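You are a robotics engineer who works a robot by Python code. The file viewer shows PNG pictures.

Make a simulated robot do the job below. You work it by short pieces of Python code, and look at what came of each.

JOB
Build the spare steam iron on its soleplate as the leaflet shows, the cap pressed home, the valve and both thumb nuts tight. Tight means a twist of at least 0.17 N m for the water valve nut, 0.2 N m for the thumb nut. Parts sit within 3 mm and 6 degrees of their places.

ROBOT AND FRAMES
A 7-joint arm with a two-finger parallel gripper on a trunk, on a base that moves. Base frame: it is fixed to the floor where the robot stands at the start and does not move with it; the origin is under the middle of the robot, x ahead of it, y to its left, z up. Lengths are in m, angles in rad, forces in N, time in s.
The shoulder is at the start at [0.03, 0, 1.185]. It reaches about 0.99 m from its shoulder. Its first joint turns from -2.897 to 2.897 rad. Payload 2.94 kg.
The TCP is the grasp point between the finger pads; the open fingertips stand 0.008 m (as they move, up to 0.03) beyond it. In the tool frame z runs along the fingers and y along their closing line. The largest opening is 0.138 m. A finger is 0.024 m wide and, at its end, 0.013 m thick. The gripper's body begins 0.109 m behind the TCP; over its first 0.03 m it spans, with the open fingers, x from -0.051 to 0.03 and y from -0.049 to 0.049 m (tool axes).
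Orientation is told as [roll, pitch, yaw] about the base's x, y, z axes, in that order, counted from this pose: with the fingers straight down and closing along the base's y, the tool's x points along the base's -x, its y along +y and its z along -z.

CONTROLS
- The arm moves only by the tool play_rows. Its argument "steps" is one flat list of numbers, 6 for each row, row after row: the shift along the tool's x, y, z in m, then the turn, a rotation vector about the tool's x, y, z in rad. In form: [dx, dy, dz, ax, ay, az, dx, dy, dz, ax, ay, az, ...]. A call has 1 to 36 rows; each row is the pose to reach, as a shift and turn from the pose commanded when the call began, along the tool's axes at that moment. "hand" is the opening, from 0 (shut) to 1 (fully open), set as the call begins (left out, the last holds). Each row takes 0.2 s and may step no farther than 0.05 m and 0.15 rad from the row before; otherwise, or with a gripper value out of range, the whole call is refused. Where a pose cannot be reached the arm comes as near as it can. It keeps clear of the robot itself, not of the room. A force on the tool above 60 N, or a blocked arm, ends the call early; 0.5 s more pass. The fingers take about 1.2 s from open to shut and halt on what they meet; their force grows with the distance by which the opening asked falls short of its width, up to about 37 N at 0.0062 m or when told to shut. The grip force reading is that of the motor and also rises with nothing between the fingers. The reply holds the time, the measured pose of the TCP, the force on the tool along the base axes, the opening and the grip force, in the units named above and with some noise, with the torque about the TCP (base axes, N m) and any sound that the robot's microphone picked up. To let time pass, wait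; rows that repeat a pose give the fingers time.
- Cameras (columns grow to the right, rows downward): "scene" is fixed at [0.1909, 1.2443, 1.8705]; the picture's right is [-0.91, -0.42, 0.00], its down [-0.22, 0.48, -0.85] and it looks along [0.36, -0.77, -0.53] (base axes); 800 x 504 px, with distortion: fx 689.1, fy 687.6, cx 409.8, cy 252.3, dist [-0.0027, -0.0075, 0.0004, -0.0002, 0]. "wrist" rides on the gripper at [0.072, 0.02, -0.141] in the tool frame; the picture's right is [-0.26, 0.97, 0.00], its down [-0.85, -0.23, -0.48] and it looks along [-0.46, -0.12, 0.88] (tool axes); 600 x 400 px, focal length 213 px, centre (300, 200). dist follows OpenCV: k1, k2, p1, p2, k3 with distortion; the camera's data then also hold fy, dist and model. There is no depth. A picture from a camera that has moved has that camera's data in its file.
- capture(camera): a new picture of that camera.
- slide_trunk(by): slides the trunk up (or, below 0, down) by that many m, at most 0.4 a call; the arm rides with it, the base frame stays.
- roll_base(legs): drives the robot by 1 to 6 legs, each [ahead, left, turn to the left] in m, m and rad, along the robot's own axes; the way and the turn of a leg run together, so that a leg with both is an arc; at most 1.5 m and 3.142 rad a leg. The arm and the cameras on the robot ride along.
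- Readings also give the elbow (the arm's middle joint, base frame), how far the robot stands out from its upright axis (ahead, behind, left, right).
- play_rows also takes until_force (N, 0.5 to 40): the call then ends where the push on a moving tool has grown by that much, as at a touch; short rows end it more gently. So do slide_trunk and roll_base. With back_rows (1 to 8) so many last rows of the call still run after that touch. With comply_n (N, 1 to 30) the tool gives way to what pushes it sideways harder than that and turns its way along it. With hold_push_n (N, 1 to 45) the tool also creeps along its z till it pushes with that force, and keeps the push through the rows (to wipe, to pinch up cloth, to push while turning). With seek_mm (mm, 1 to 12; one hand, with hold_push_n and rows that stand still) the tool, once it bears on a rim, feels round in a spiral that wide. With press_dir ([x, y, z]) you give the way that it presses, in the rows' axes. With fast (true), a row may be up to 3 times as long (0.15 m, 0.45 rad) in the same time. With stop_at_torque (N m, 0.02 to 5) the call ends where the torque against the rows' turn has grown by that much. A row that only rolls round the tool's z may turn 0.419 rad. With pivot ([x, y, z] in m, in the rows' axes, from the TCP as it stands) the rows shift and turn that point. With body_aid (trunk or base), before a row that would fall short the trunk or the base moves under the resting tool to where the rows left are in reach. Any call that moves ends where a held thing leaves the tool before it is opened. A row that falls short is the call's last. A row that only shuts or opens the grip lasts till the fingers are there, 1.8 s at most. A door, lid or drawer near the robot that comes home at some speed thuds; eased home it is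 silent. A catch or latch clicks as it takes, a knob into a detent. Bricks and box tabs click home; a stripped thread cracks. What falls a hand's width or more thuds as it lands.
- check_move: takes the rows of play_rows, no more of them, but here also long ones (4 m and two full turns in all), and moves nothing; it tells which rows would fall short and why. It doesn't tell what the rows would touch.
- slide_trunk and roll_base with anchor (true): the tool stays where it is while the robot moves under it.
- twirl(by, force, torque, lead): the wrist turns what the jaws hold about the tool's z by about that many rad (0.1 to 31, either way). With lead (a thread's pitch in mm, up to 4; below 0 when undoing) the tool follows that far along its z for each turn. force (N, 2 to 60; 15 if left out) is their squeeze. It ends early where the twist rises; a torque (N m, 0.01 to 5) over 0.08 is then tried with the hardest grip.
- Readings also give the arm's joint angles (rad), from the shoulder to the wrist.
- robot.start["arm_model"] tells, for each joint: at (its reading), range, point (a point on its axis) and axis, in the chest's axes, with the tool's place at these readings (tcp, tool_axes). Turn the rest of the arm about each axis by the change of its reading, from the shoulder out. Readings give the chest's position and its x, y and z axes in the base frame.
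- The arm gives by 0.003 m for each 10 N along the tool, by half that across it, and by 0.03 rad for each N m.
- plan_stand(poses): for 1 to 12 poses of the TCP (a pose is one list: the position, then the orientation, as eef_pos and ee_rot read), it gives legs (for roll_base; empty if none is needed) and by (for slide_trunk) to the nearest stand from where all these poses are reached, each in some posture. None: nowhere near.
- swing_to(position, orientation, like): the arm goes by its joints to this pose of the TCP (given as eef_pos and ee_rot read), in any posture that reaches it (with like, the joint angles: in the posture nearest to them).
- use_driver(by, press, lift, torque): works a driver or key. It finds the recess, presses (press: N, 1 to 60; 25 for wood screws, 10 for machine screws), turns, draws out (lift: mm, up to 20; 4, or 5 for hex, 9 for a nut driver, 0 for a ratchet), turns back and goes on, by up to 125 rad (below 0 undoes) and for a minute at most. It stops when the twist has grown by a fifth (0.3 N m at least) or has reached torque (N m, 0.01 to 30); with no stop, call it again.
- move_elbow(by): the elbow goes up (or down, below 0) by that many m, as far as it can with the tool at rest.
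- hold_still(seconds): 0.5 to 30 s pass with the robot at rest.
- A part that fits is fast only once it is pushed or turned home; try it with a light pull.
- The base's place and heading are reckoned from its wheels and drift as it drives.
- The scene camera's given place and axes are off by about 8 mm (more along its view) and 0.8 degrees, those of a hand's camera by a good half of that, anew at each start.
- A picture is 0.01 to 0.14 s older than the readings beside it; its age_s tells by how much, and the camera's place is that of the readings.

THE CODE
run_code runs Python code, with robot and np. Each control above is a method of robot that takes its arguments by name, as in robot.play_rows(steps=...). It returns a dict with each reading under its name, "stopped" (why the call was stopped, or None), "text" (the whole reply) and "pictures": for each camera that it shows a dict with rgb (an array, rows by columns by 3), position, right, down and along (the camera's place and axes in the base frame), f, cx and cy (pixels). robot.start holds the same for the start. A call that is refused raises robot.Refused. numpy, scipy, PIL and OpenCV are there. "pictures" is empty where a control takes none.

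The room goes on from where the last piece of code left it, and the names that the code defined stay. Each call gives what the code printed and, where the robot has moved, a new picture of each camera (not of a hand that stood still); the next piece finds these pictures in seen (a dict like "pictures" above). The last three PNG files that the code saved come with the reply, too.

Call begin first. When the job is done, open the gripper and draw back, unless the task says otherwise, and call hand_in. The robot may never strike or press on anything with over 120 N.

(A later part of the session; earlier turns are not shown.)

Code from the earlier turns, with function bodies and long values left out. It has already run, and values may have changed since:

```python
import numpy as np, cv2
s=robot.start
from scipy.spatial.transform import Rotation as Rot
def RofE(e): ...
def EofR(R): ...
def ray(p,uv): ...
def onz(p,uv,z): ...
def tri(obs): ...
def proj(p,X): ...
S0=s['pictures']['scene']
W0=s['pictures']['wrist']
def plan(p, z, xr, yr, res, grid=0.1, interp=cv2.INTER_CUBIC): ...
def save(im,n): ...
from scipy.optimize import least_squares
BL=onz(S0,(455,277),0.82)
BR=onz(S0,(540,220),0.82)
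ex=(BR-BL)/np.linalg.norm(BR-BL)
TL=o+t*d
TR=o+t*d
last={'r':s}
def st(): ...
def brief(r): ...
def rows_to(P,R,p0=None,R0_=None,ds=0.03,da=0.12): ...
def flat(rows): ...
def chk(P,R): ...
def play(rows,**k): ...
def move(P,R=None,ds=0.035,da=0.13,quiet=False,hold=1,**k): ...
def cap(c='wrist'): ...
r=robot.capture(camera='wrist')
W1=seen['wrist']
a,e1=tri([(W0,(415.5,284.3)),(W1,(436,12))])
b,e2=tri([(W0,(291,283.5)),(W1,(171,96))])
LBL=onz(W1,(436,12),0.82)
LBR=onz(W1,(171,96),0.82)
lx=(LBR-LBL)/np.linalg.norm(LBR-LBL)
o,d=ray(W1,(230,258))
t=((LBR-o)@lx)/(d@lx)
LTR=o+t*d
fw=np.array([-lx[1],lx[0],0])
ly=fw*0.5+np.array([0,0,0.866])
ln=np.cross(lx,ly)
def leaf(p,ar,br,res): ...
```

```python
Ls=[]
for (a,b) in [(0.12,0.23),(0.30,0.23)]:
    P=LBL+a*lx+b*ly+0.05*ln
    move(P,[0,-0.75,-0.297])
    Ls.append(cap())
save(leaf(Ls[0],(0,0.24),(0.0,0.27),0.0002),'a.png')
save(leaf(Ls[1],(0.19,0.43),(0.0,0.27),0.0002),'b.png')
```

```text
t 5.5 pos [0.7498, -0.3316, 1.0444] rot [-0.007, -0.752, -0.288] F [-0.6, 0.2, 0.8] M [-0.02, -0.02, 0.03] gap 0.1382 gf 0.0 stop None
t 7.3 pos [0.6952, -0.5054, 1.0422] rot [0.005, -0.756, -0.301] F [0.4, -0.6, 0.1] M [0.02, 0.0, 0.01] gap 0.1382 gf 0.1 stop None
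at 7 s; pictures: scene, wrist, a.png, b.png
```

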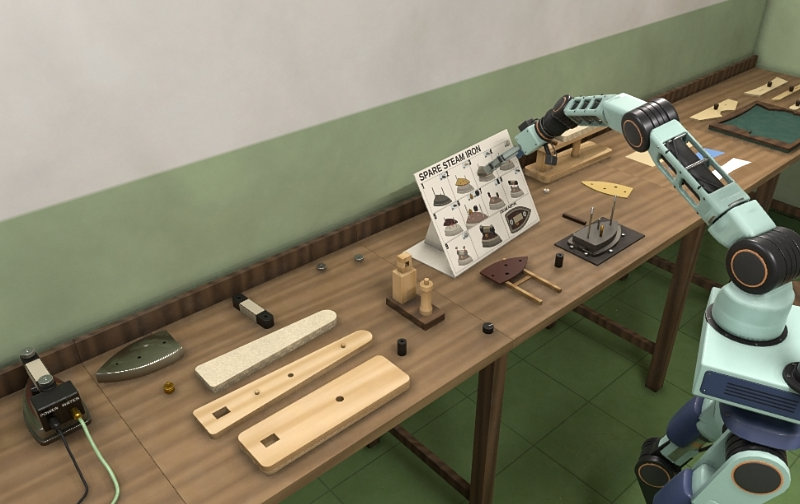

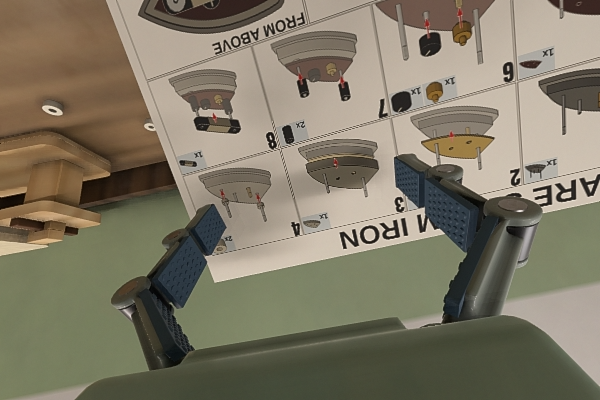

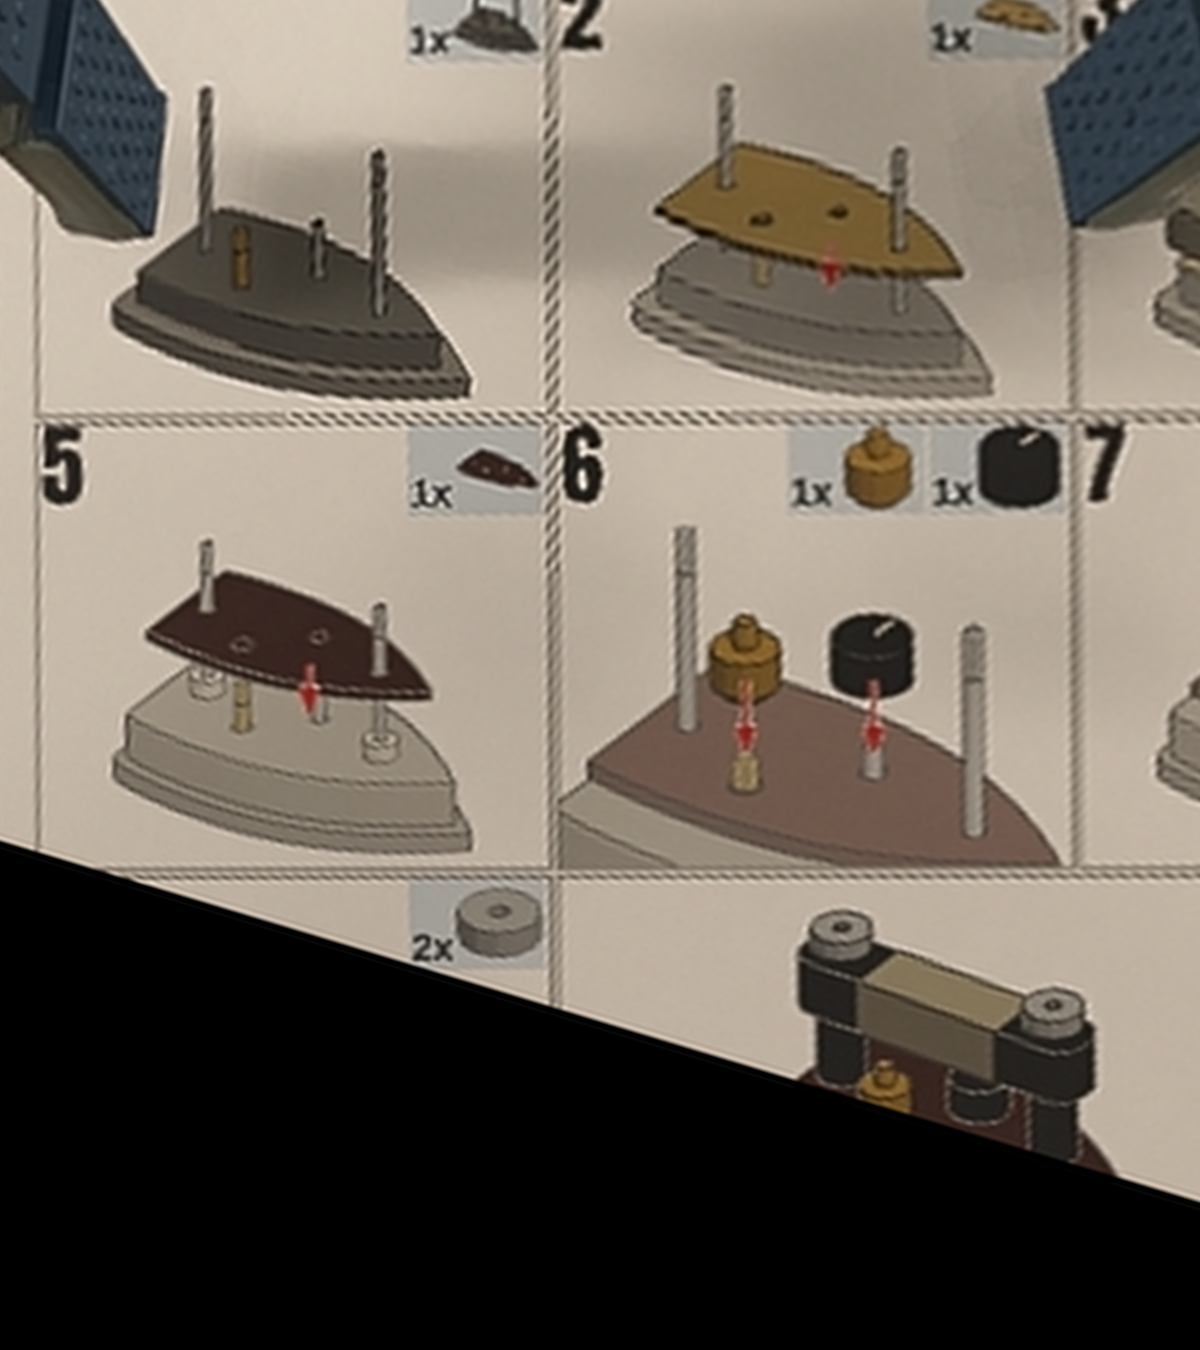

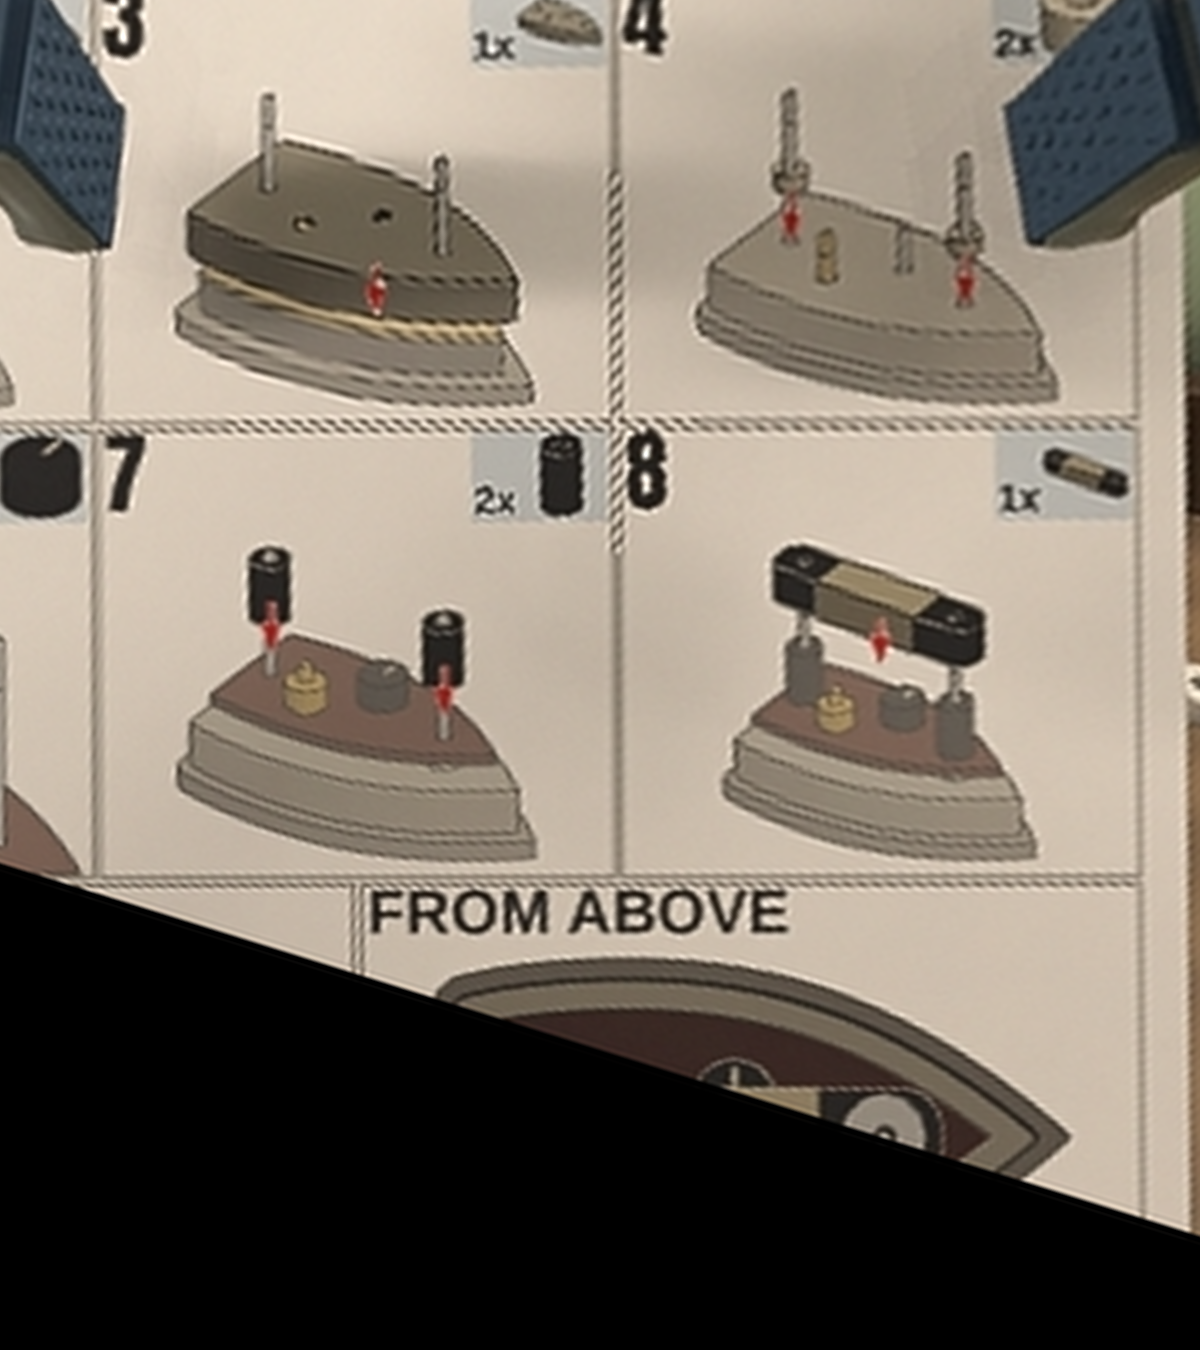

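```python
for (a,b) in [(0.29,0.155),(0.14,0.155)]:
    P=LBL+a*lx+b*ly+0.05*ln
    move(P,[0,-0.55,-0.297])
    Ls.append(cap())
save(leaf(Ls[2],(0.19,0.43),(0.0,0.17),0.00015),'a.png')
save(leaf(Ls[3],(0.0,0.25),(0.0,0.17),0.00015),'b.png')
```

```text
t 8.5 pos [0.6631, -0.4866, 0.9809] rot [0.001, -0.552, -0.3] F [-0.1, 0.3, -0.1] M [-0.01, 0.01, 0.0] gap 0.1382 gf 0.0 stop None
t 9.9 pos [0.7074, -0.3412, 0.9789] rot [-0.005, -0.548, -0.296] F [1.4, 0.1, -0.7] M [0.0, 0.0, 0.04] gap 0.1382 gf 0.1 stop None
at 10 s; pictures: scene, wrist, a.png, b.png
```

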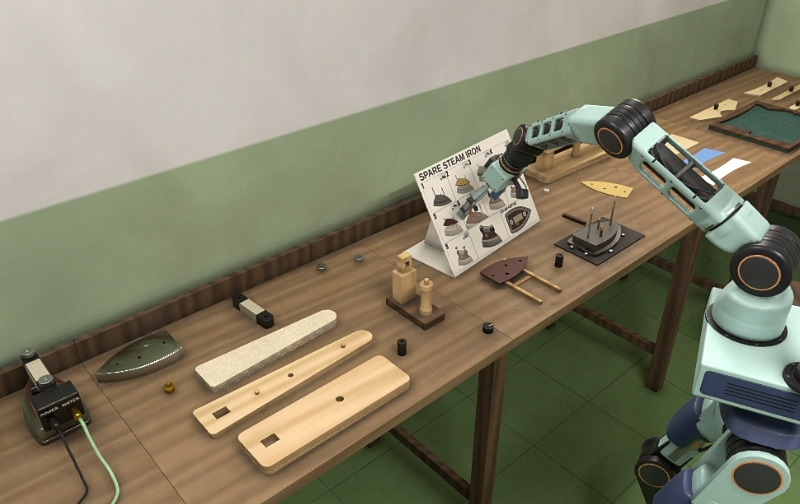

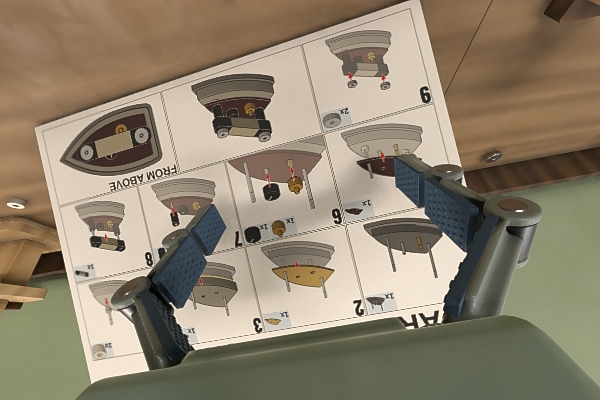

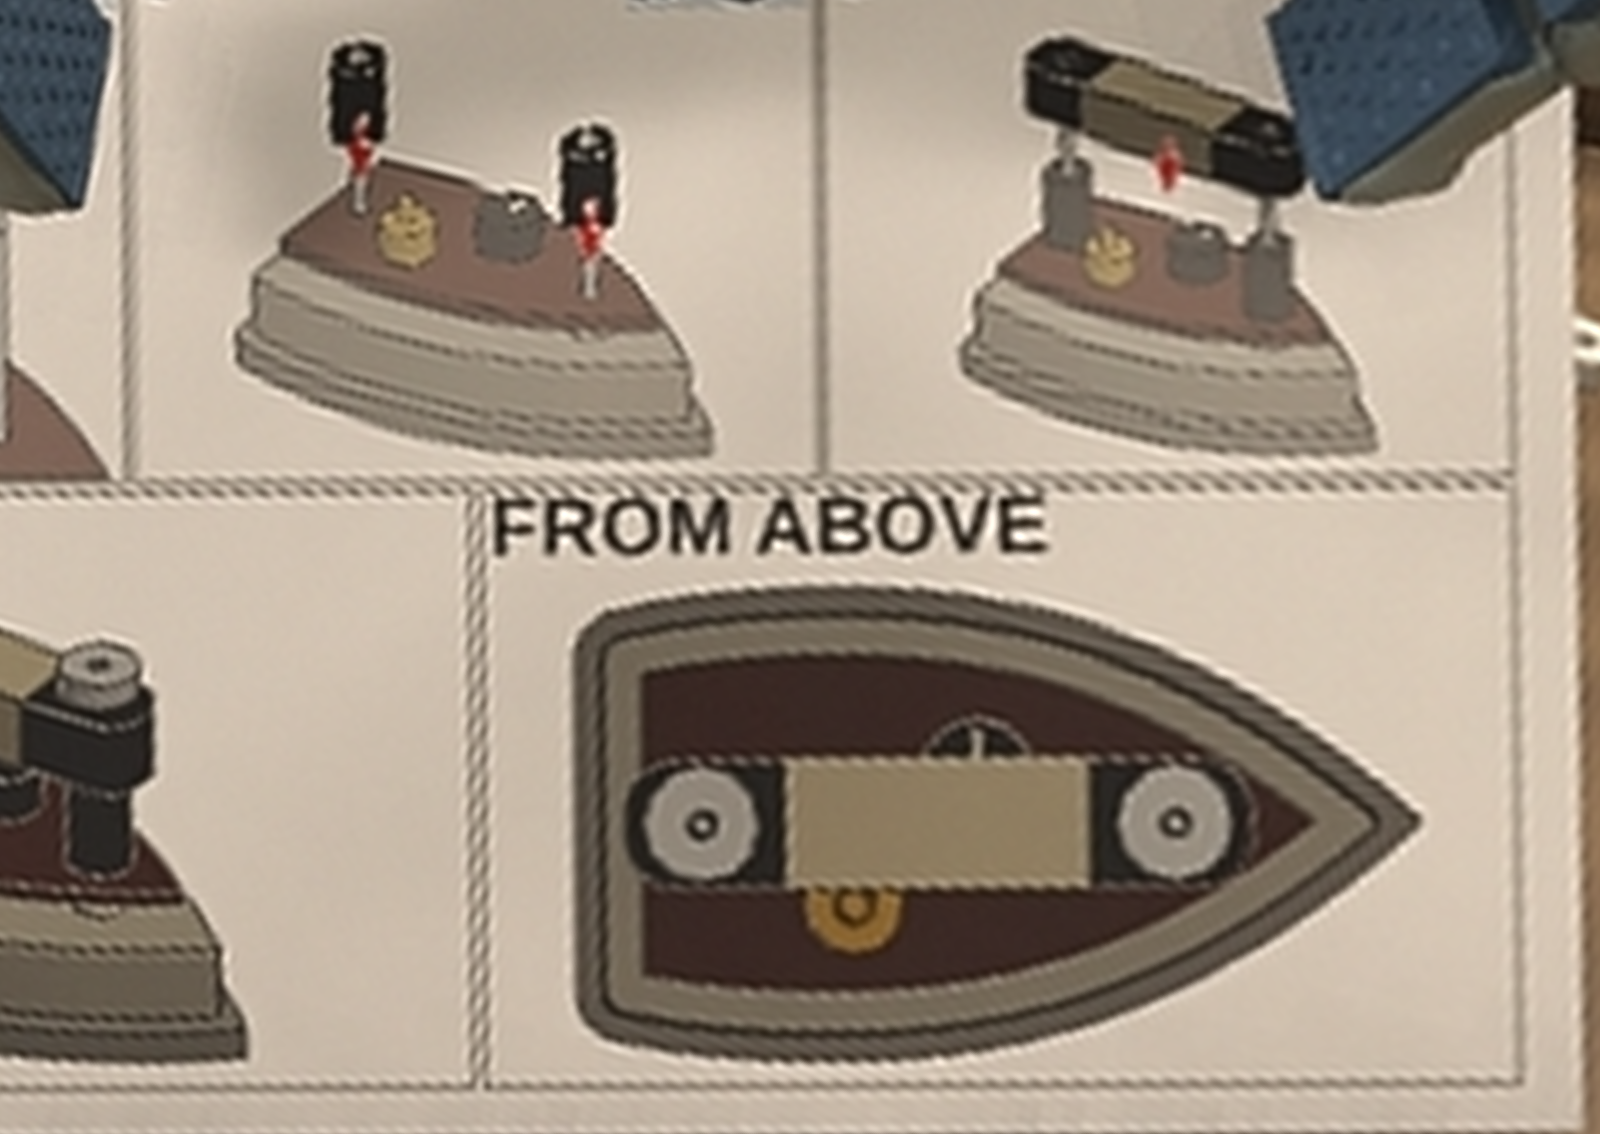

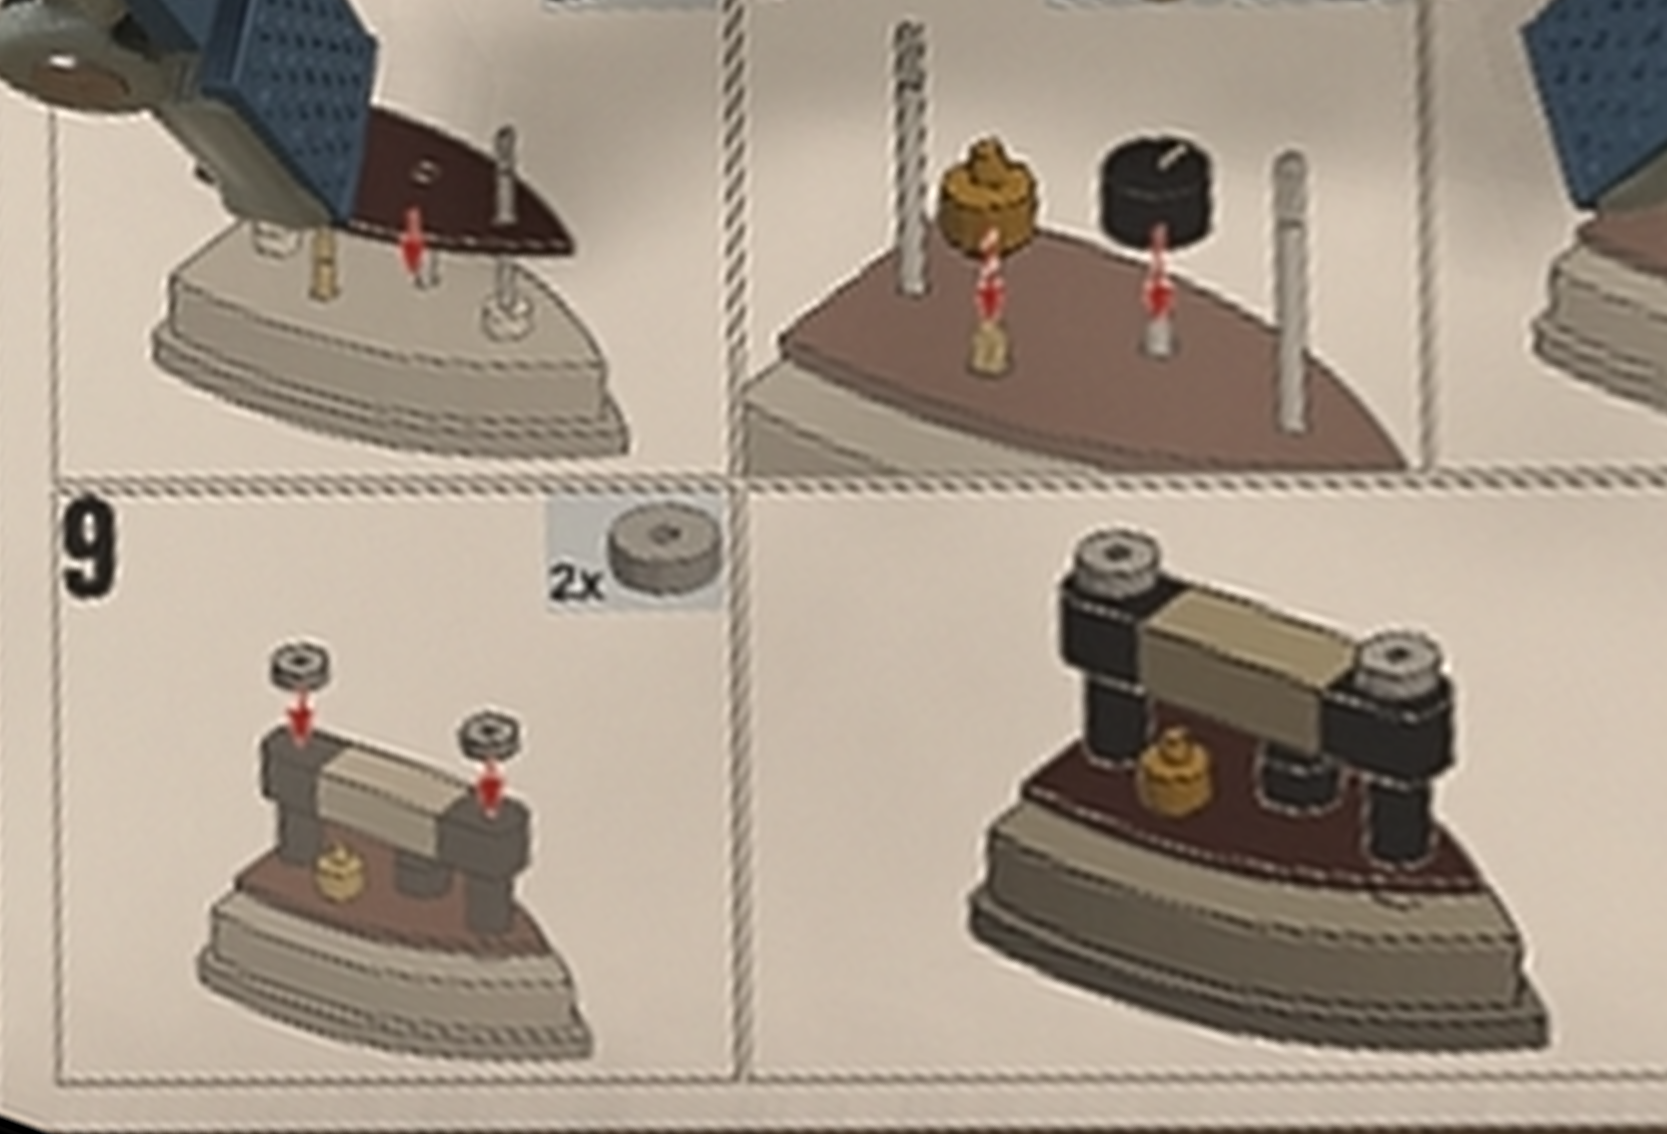

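```python
move([0.58,-0.30,1.13],[0,-0.4,-0.297])
r=move([0.40,-0.10,1.15],[0,0,0])
print(r['text'])
r=robot.roll_base(legs=[[0,0,-0.41]]);last['r']=r;print(r['text'])
r=robot.roll_base(legs=[[0.08,-0.36,0]]);last['r']=r;print(r['text'])
```

```text
t 11.7 pos [0.5808, -0.2996, 1.132] rot [0.003, -0.401, -0.298] F [0.5, 0.2, -0.1] M [0.03, -0.01, 0.01] gap 0.1382 gf 0.1 stop None
t 13.9 pos [0.4007, -0.101, 1.1507] rot [0.002, 0.0, 0.0] F [-0.3, -0.5, 0.1] M [0.01, 0.01, 0.0] gap 0.1382 gf 0.0 stop None
time: 13.9
eef_pos: [0.4007, -0.101, 1.1507]
ee_rot: [0.002, 0.0, 0.0]
wrist_force: [-0.3, -0.5, 0.1]
moment: [0.01, 0.01, 0.0]
finger_gap: 0.1382
grip_force: 0.0
joint angles: [-0.468, 0.073, -0.768, 1.965, 0.059, 1.126, -0.325]
elbow: [0.0879, 0.0009, 1.5417]
joints allow a turn about the tool's z of: [4.363, -2.618]
trunk travel left (down, up): [-0.405, 0.048]
robot x, y, heading: [-0.003, -0.0037, 0.005]
stands out: [0.451, 0.283, 0.283, 0.283]
chest position: [0.0001, 0.0005, 1.1848]
chest axes: [[1.0, 0.0, -0.0002], [0.0, 1.0, 0.0001], [0.0002, -0.0001, 1.0]]
time: 15.6
eef_pos: [0.3244, -0.2541, 1.1501]
ee_rot: [0.006, 0.001, -0.419]
wrist_force: [-0.9, -0.3, -0.4]
moment: [0.01, -0.01, 0.0]
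finger_gap: 0.1382
grip_force: 0.0
joint angles: [-0.466, 0.075, -0.77, 1.962, 0.063, 1.127, -0.328]
elbow: [0.0803, -0.0354, 1.5422]
trunk travel left (down, up): [-0.405, 0.049]
robot x, y, heading: [-0.0052, 0.0035, -0.419]
stands out: [0.451, 0.283, 0.283, 0.283]
chest position: [-0.0001, 0.0006, 1.1848]
chest axes: [[0.9137, -0.4064, 0.0], [0.4064, 0.9137, -0.0001], [0.0, 0.0001, 1.0]]
time: 19.3
eef_pos: [0.2537, -0.6082, 1.15]
ee_rot: [0.003, -0.001, -0.421]
wrist_force: [0.1, 0.3, 0.3]
moment: [0.02, 0.0, -0.01]
finger_gap: 0.1382
grip_force: 0.1
joint angles: [-0.466, 0.075, -0.77, 1.962, 0.063, 1.127, -0.328]
elbow: [0.0088, -0.3906, 1.5409]
trunk travel left (down, up): [-0.405, 0.049]
robot x, y, heading: [-0.0706, -0.3517, -0.419]
stands out: [0.451, 0.283, 0.283, 0.283]
chest position: [-0.0704, -0.3524, 1.1847]
chest axes: [[0.9132, -0.4075, 0.0003], [0.4075, 0.9132, -0.0004], [-0.0001, 0.0004, 1.0]]
at 19 s; pictures: scene, wrist
```

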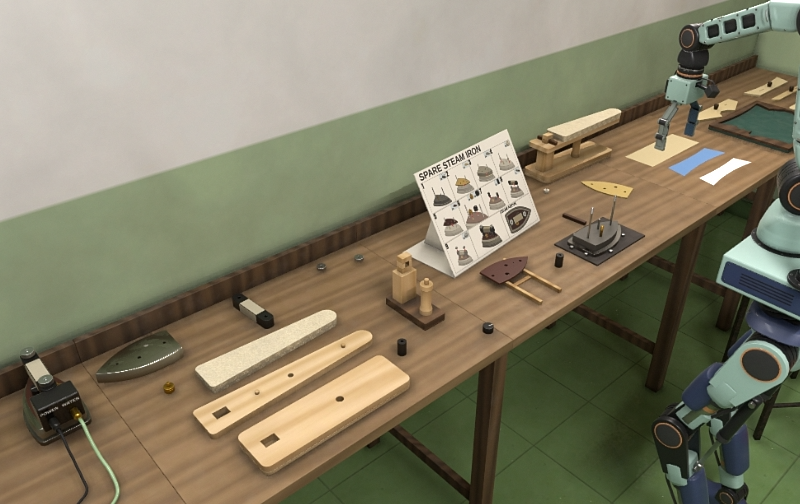

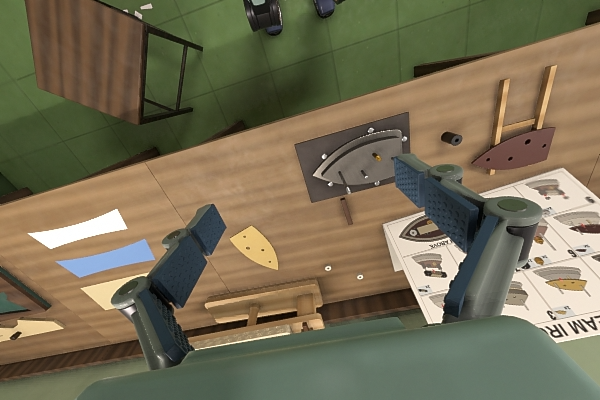

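```python
W2=seen['wrist']
a=onz(W2,(10,203.5),0.82);b=onz(W2,(590,27),0.82);print(a,b,np.arctan2(*(b-a)[[1,0]])-np.pi/2)
TH=-0.41
B=Rot.from_euler('z',-TH).as_matrix()  # base->bench
def toB(p):
    q=dict(p)
    for k in ('position','right','down','along'): q[k]=B@np.array(p[k])
    return q
def st():
    r=last['r']; return B@np.array(r['eef_pos']),B@RofE(r['ee_rot'])
def brief(r):
    print('t',r['time'],'pos',B@np.array(r['eef_pos']),'rot',EofR(B@RofE(r['ee_rot'])),'F',np.round(B@np.array(r['wrist_force']),1),'M',np.round(B@np.array(r['moment']),2),'gap',r['finger_gap'],'gf',r['grip_force'],'stop',r['stopped'])
def cap(c='wrist'):
    r=robot.capture(camera=c); return toB(r['pictures'][c])
def basepos():
    x,y,h=last['r']['robot x, y, heading']; return np.r_[(B@np.array([x,y,0]))[:2],h-TH]
print(basepos())
for i in range(6):
    p=cap();print(p['position'],p['along'],p['right'],p['age_s'])
for i in range(4):
    r=robot.hold_still(seconds=0.5);last['r']=r;brief(r)
save(plan(p,0.82,(0.3,1.2),(-1.1,0.2),0.001),'a.png')
```

```text
[-0.0634 -1.2933  0.82  ] [ 0.4503 -0.1094  0.82  ] -0.40938413205473
[ 0.0754 -0.3507 -0.009 ]
[ 0.404  -0.437   1.2917] [ 0.4569 -0.1266 -0.8805] [0.2728 0.9621 0.0034] 0.048
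[ 0.404  -0.437   1.2917] [ 0.4569 -0.1266 -0.8805] [0.2728 0.9621 0.0034] 0.048
[ 0.404  -0.437   1.2917] [ 0.4569 -0.1266 -0.8805] [0.2728 0.9621 0.0034] 0.048
[ 0.404  -0.437   1.2917] [ 0.4569 -0.1266 -0.8805] [0.2728 0.9621 0.0034] 0.048
[ 0.404  -0.437   1.2917] [ 0.4569 -0.1266 -0.8805] [0.2728 0.9621 0.0034] 0.048
[ 0.404  -0.437   1.2917] [ 0.4569 -0.1266 -0.8805] [0.2728 0.9621 0.0034] 0.048
t 19.9 pos [ 0.4763 -0.4561  1.1493] rot [ 0.003 -0.001 -0.011] F [ 0.2 -0.2  1.1] M [-0.   -0.02 -0.01] gap 0.1382 gf 0.0 stop None
t 20.4 pos [ 0.4763 -0.4561  1.1493] rot [ 0.003 -0.001 -0.011] F [ 0.5 -0.2  0. ] M [0.02 0.01 0.02] gap 0.1382 gf 0.1 stop None
t 20.9 pos [ 0.4763 -0.4561  1.1493] rot [ 0.003 -0.001 -0.011] F [-0.1 -0.  -0.9] M [0.01 0.   0.02] gap 0.1382 gf 0.0 stop None
t 21.4 pos [ 0.4763 -0.4561  1.1493] rot [ 0.003 -0.001 -0.011] F [-0.4  0.2 -0.7] M [-0.02  0.    0.  ] gap 0.1382 gf 0.0 stop None
at 21 s; pictures: scene, wrist, a.png
```

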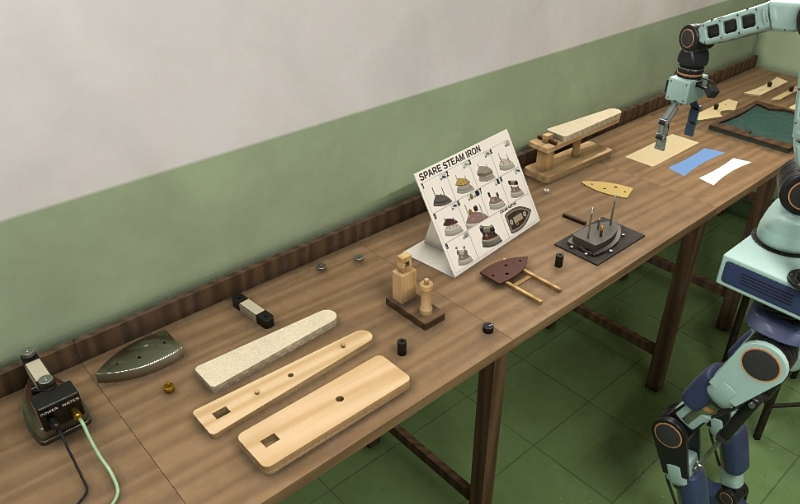

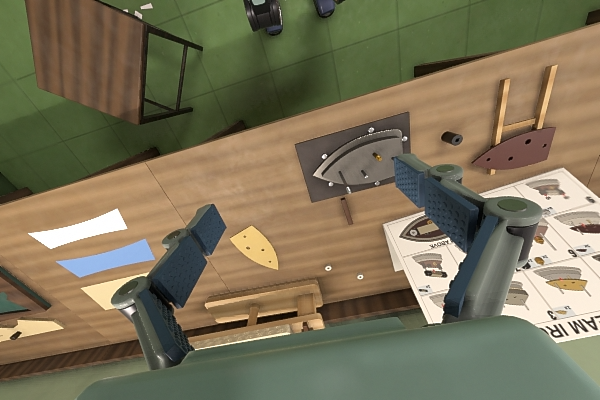

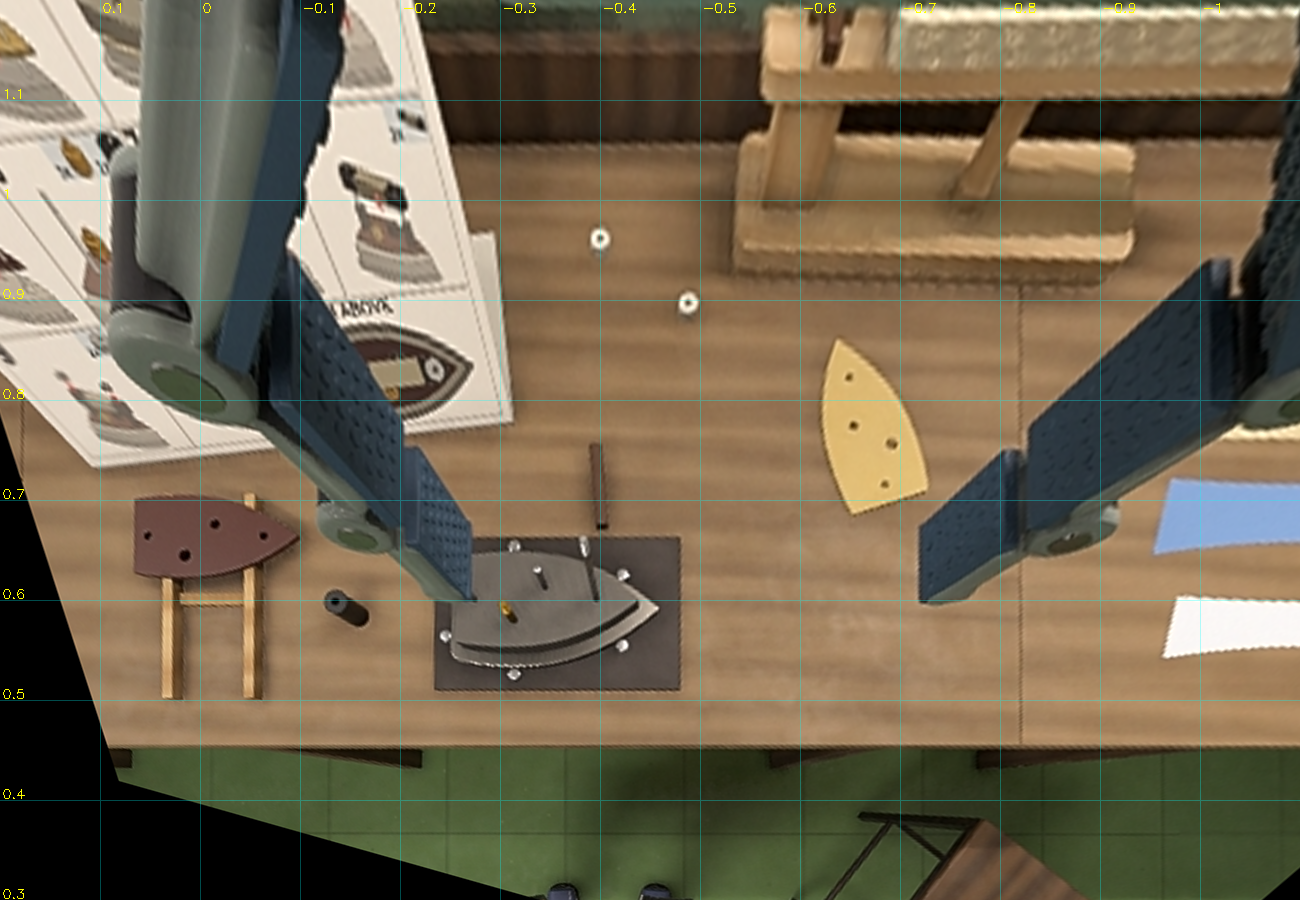

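```python
CAL=[]
def shot(n=1):
    ps=[cap() for i in range(n)]
    p=ps[0]
    if n>1: p['rgb']=np.round(np.mean([q['rgb'].astype(float) for q in ps],0)).astype(np.uint8)
    p['tcp'],p['R']=st(); p['q']=last['r']['joint angles']; p['gap']=last['r']['finger_gap']
    return p
def still(t=0.5):
    r=robot.hold_still(seconds=t);last['r']=r;return r
poses=[([0.60,-0.50,1.05],[0,0,0]),([0.62,-0.52,1.0],[0,0,0.8]),([0.62,-0.52,1.02],[0,0,1.6]),([0.60,-0.55,1.0],[0,0,2.3]),
([0.64,-0.58,0.93],[0,0,0.8]),([0.66,-0.60,0.92],[0,0,-0.3]),([0.62,-0.55,1.02],[0,0,-0.8]),([0.62,-0.55,1.02],[0,0,-1.6]),([0.60,-0.55,1.02],[0,0,-2.4]),([0.60,-0.55,1.02],[0,0,-3.1]),
([0.58,-0.38,1.03],[0,0,-3.1]),([0.58,-0.36,1.03],[0,0,-1.6]),([0.60,-0.35,1.02],[0,0,0]),([0.60,-0.35,1.02],[0,0.3,0]),([0.60,-0.45,1.02],[0.3,0,0]),([0.60,-0.45,1.05],[-0.3,0,0])]
for P,e in poses:
    r=move(P,e,quiet=True); still(); brief(last['r']); CAL.append(shot(2))
    if r['stopped']: break
def sheet(ps,n=4,sc=0.66):
    ims=[cv2.resize(p['rgb'],None,fx=sc,fy=sc,interpolation=cv2.INTER_AREA) for p in ps]
    while len(ims)%n: ims.append(ims[0]*0)
    return np.vstack([np.hstack(ims[i:i+n]) for i in range(0,len(ims),n)])
save(sheet(CAL),'a.png')
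```

```text
t 23.4 pos [ 0.5985 -0.5003  1.0516] rot [ 0.     0.001 -0.001] F [-0.5  0.2  0.3] M [ 0.01 -0.04  0.01] gap 0.1382 gf 0.0 stop None
t 25.6 pos [ 0.6204 -0.5191  0.9987] rot [ 0.002 -0.002  0.799] F [ 0.5 -0.3  0.9] M [ 0.01 -0.02 -0.01] gap 0.1382 gf 0.1 stop None
t 27.9 pos [ 0.6195 -0.5219  1.0211] rot [0.    0.002 1.599] F [ 0.2 -0.2  0.6] M [-0.02 -0.02  0.02] gap 0.1382 gf 0.1 stop None
t 30.2 pos [ 0.6    -0.5483  0.999 ] rot [0.003 0.001 2.302] F [-0.9 -0.1 -0.1] M [-0.02  0.01 -0.01] gap 0.1382 gf 0.0 stop None
t 33.5 pos [ 0.6404 -0.5806  0.929 ] rot [ 0.003 -0.005  0.799] F [-0.2  0.1  0.7] M [0.03 0.03 0.  ] gap 0.1382 gf 0.1 stop None
t 36.2 pos [ 0.6611 -0.6     0.9209] rot [-0.004  0.    -0.299] F [ 0.5 -0.1  0.4] M [ 0.   -0.01 -0.01] gap 0.1382 gf 0.0 stop None
t 38.1 pos [ 0.6188 -0.5489  1.0204] rot [ 0.003  0.003 -0.796] F [ 1.  -0.1 -0.1] M [ 0.01  0.01 -0.01] gap 0.1382 gf 0.0 stop None
t 40.4 pos [ 0.6207 -0.5517  1.0198] rot [-0.002 -0.002 -1.599] F [ 0.1 -0.2 -0.6] M [-0.    0.01  0.02] gap 0.1382 gf 0.1 stop None
t 42.6 pos [ 0.5995 -0.5494  1.0192] rot [ 0.003  0.    -2.4  ] F [1.4 0.1 0. ] M [-0.01 -0.01 -0.01] gap 0.1382 gf 0.0 stop None
t 44.8 pos [ 0.5993 -0.5498  1.0197] rot [ 0.005  -0.     -3.1022] F [-0.1 -0.3  1.3] M [0.   0.04 0.01] gap 0.1382 gf 0.0 stop None
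t 47.0 pos [ 0.5811 -0.3796  1.0319] rot [-0.004  -0.002  -3.1032] F [-1.1  0.6 -0.7] M [ 0.   -0.01  0.04] gap 0.1382 gf 0.0 stop None
t 50.2 pos [ 0.5803 -0.3609  1.0303] rot [ 0.002  0.002 -1.594] F [ 0.5  0.2 -0.7] M [-0.04  0.   -0.01] gap 0.1382 gf 0.1 stop None
t 53.6 pos [ 0.6    -0.3503  1.0199] rot [ 0.003  0.002 -0.005] F [0.5 0.4 0.3] M [ 0.04 -0.04  0.  ] gap 0.1382 gf 0.0 stop None
t 55.2 pos [ 0.6    -0.3489  1.0205] rot [-0.006  0.3   -0.005] F [0.3 0.3 0.3] M [ 0.01  0.   -0.01] gap 0.1382 gf 0.0 stop None
t 57.1 pos [ 0.6015 -0.4509  1.0182] rot [0.303 0.    0.003] F [-0.2 -1.6  0.6] M [-0.01 -0.02 -0.01] gap 0.1382 gf 0.0 stop None
t 59.0 pos [ 0.5984 -0.449   1.0509] rot [-0.297 -0.001  0.   ] F [ 0.6 -0.1 -1.4] M [ 0.02 -0.   -0.01] gap 0.1382 gf 0.0 stop None
at 59 s; pictures: scene, wrist, a.png
```

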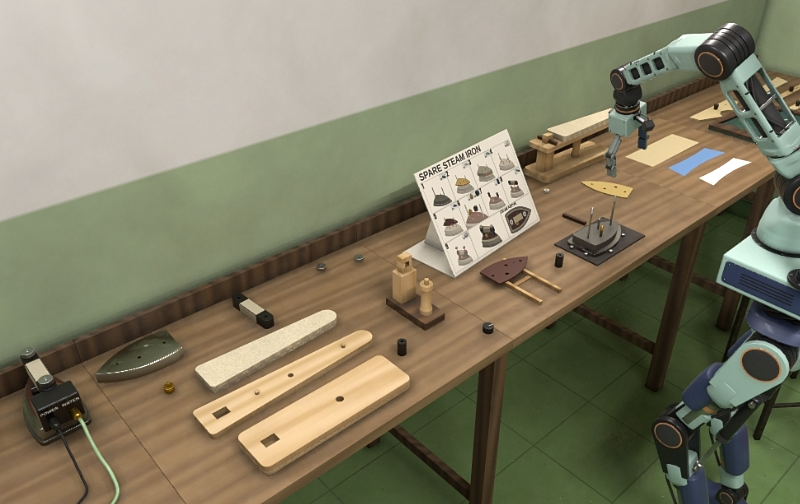

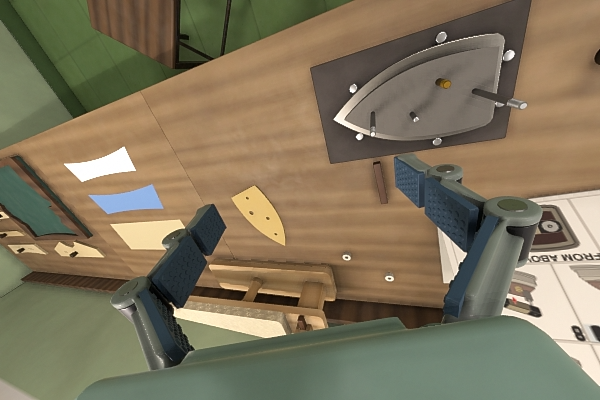

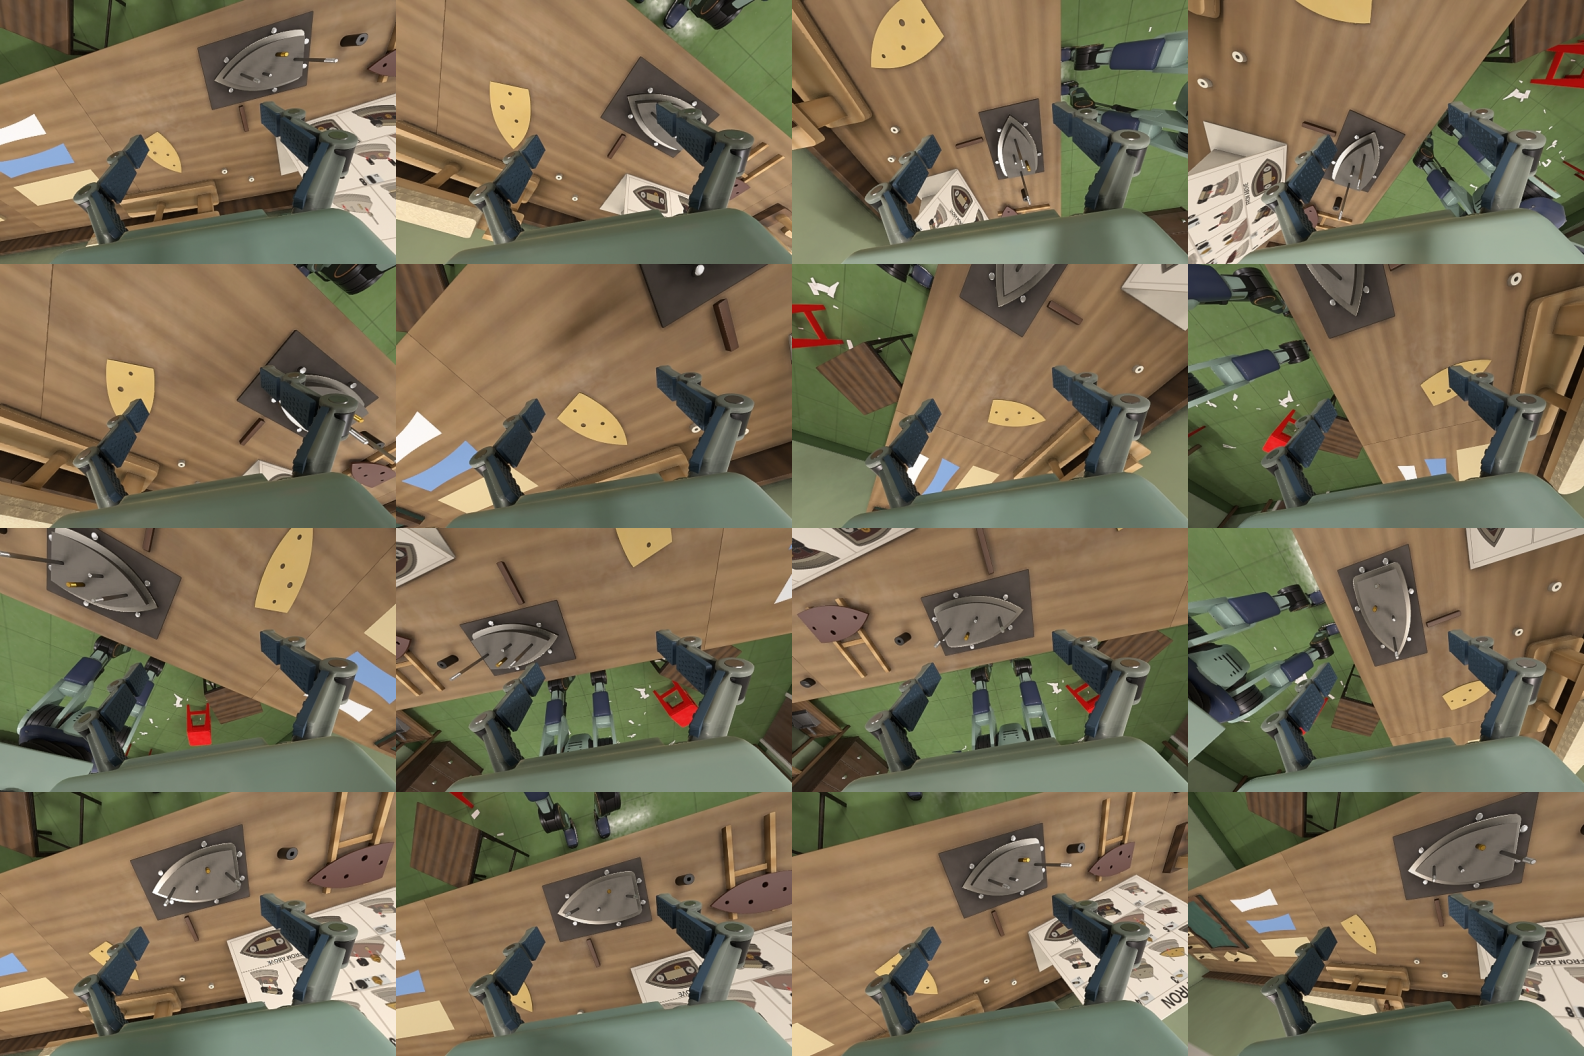

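```python
GM=np.ones((400,600),np.uint8)
for poly in [[(70,400),(85,378),(150,365),(105,300),(120,276),(145,270),(160,232),(185,222),(208,198),(232,222),(215,262),(190,308),(197,345),(400,312),(410,322),(440,318),(460,255),(420,212),(392,188),(390,152),(412,148),(430,162),(465,163),(470,190),(490,194),(545,198),(545,230),(515,312),(570,325),(600,360),(600,400)]]:
    cv2.fillPoly(GM,[np.array(poly,np.int32)],0)
CP=np.zeros(10) # rot3, trans3 (camera frame), df, dcx, dcy, k1
def corr(p,cp=None):
    if cp is None: cp=CP
    q=dict(p); Rc=np.stack([p['right'],p['down'],p['along']],1)
    U,_,Vt=np.linalg.svd(Rc);Rc=U@Vt
    Rn=Rc@Rot.from_rotvec(cp[:3]).as_matrix()
    q['position']=p['position']+Rc@cp[3:6]; q['right'],q['down'],q['along']=Rn.T
    q['f']=p['f']+cp[6];q['cx']=p['cx']+cp[7];q['cy']=p['cy']+cp[8]
    return q
def patch(p,X,half,res,mask=GM):
    n=int(round(half/res)); g=np.arange(n,-n-1,-1)*res
    A,Bb=np.meshgrid(g,g,indexing='ij')
    P=np.stack([X[0]+A,X[1]+Bb,np.full_like(A,X[2])],-1)
    uv=proj(p,P).astype(np.float32)
    im=cv2.remap(p['rgb'].astype(np.float32),uv[...,0],uv[...,1],cv2.INTER_CUBIC)
    m=cv2.remap(mask,uv[...,0],uv[...,1],cv2.INTER_NEAREST)
    if (X-p['position'])@p['along']<0.02: m*=0
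    return im,m
def subpix(S):
    i,j=np.unravel_index(np.argmax(S),S.shape)
    if i in(0,S.shape[0]-1) or j in (0,S.shape[1]-1): return None
    di=(S[i-1,j]-S[i+1,j])/(2*(S[i-1,j]-2*S[i,j]+S[i+1,j])); dj=(S[i,j-1]-S[i,j+1])/(2*(S[i,j-1]-2*S[i,j]+S[i,j+1]))
    return i+di-(S.shape[0]-1)/2,j+dj-(S.shape[1]-1)/2,S[i,j]
def gsd(p,X):
    u=proj(p,np.array([X,X+[0.001,0,0],X+[0,0.001,0]]));J=np.array([u[1]-u[0],u[2]-u[0]]);return np.linalg.svd(J)[1][-1]
FE=np.array([(0.823,-0.649,.822),(0.775,-0.653,.822),(0.757,-0.691,.822),(0.716,-0.684,.822),(0.855,-0.638,.822),(0.688,-0.654,.822),(0.712,-0.725,.822),
(0.955,-0.40,.828),(0.891,-0.487,.828),(0.511,-0.479,.822),(0.663,-0.479,.822),(0.511,-0.235,.822),(0.663,-0.235,.822),(0.603,-0.978,.82),(0.542,-0.963,.82),(0.72,-0.97,.82),(0.646,-0.954,.82),
(0.657,0.038,.835),(0.638,0.002,.835),(0.668,-0.028,.835),(0.657,-0.075,.835)])
def match(ps,FE,half=0.012,search=0.012,res=0.0004,thr=0.85):
    obs=[]
    for j,X in enumerate(FE):
        c=[]
        for i,p in enumerate(ps):
            im,m=patch(p,X,half+search,res)
            k=int(round(search/res))
            if m[k//2:-k//2,k//2:-k//2].min()>0 and gsd(p,X)>0.25: c.append((gsd(p,X),i,im))
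        if len(c)<2: continue
        c.sort(key=lambda t:-t[0])
        ref=c[min(1,len(c)-1)][2][k:-k,k:-k]
        for g,i,im in c:
            S=cv2.matchTemplate(im,ref,cv2.TM_CCOEFF_NORMED);o=subpix(S)
            if o and o[2]>thr: obs.append((i,j,proj(ps[i],X-np.array([o[0],o[1],0])*res)))
    return obs
def BA(raw,FE,obs,cp0,free):
    I=np.array([o[0] for o in obs]);J=np.array([o[1] for o in obs]);UV=np.array([o[2] for o in obs])
    def res(x,full=False):
        cp=cp0.copy();cp[free]=x[:len(free)];F=x[len(free):].reshape(-1,3)
        out=np.zeros_like(UV)
        for i in set(I): out[I==i]=proj(corr(raw[i],cp),F[J[I==i]])-UV[I==i]
        if full: return cp,F,out
        return np.r_[out.ravel(),(F-FE).ravel()*1.]
    r=least_squares(res,np.r_[cp0[free],FE.ravel()],loss='soft_l1',f_scale=0.3,x_scale='jac')
    cp,F,out=res(r.x,True)
    cov=np.linalg.inv(r.jac.T@r.jac)*np.mean(out**2)
    return cp,F,out,np.sqrt(np.diag(cov))[:len(free)],I,J
for it in range(3):
    obs=match([corr(p) for p in CAL],FE,search=[0.014,0.006,0.004][it])
    CP,FE,out,sd,I,J=BA(CAL,FE,obs,CP,[0,1,2,3,4,5,7,8])
    print(len(obs),CP,sd,np.sqrt(np.mean(out**2)),np.median(np.abs(out)))
print(FE)
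for i in range(len(CAL)): print(i,(I==i).sum(),out[I==i].mean(0),out[I==i].std(0))
```

```text
157 [-0.0026  0.0014  0.0083 -0.0028 -0.0009  0.0018  0.     -0.5891 -0.5101
  0.    ] [0.0014 0.0006 0.0008 0.0004 0.0004 0.0006 0.2515 0.3865] 0.3668444207877968 0.18281583729833528
169 [-0.0011  0.0017  0.0087 -0.0028 -0.0006  0.0017  0.     -0.4923 -0.7389
  0.    ] [0.0012 0.0006 0.0008 0.0004 0.0004 0.0006 0.2472 0.3548] 0.3748693505979106 0.210224940496758
169 [-0.0012  0.0018  0.0086 -0.0028 -0.0007  0.0017  0.     -0.4882 -0.7371
  0.    ] [0.0013 0.0006 0.0008 0.0004 0.0005 0.0006 0.2482 0.3563] 0.3748807658611901 0.2068785987978572
[[ 0.8197 -0.6509  0.827 ]
 [ 0.7725 -0.652   0.8258]
 [ 0.7531 -0.6894  0.8256]
 [ 0.7135 -0.683   0.8262]
 [ 0.8506 -0.6406  0.8272]
 [ 0.6864 -0.653   0.8261]
 [ 0.7085 -0.7246  0.8253]
 [ 0.9487 -0.4057  0.8306]
 [ 0.8853 -0.4887  0.831 ]
 [ 0.5118 -0.4793  0.8245]
 [ 0.6617 -0.4805  0.8244]
 [ 0.5089 -0.2373  0.8266]
 [ 0.6645 -0.2357  0.8249]
 [ 0.6002 -0.9721  0.8197]
 [ 0.5396 -0.9523  0.8226]
 [ 0.7179 -0.966   0.8198]
 [ 0.6448 -0.9496  0.8186]
 [ 0.6586  0.0385  0.8342]
 [ 0.6433 -0.0066  0.8394]
 [ 0.6719 -0.032   0.8358]
 [ 0.6609 -0.0834  0.8397]]
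0 14 [ 0.1593 -0.0389] [0.333  0.1309]
1 12 [-0.5623 -0.2536] [0.2066 0.1427]
2 11 [ 0.0063 -0.0779] [0.2131 0.1138]
3 6 [0.2263 0.4856] [0.235  0.4946]
4 10 [ 0.0826 -0.0266] [0.2913 0.137 ]
5 11 [-0.1148  0.0929] [0.1679 0.2981]
6 13 [ 0.1241 -0.3179] [0.1486 0.0922]
7 11 [0.3109 0.0515] [0.2539 0.238 ]
8 9 [-0.0733  0.007 ] [0.1835 0.1124]
9 7 [ 0.1618 -0.4255] [0.1855 0.2415]
10 8 [-0.1922  0.2616] [0.2596 0.1855]
11 11 [-0.4062  0.1152] [0.175  0.1579]
12 13 [-0.5173  0.4181] [0.3512 0.3965]
13 9 [0.7102 0.164 ] [0.6426 0.1865]
14 11 [ 0.1987 -0.2738] [0.2524 0.1831]
15 13 [0.0995 0.2202] [0.1146 0.2043]
at 59 s; pictures: none, as the robot has not moved
```

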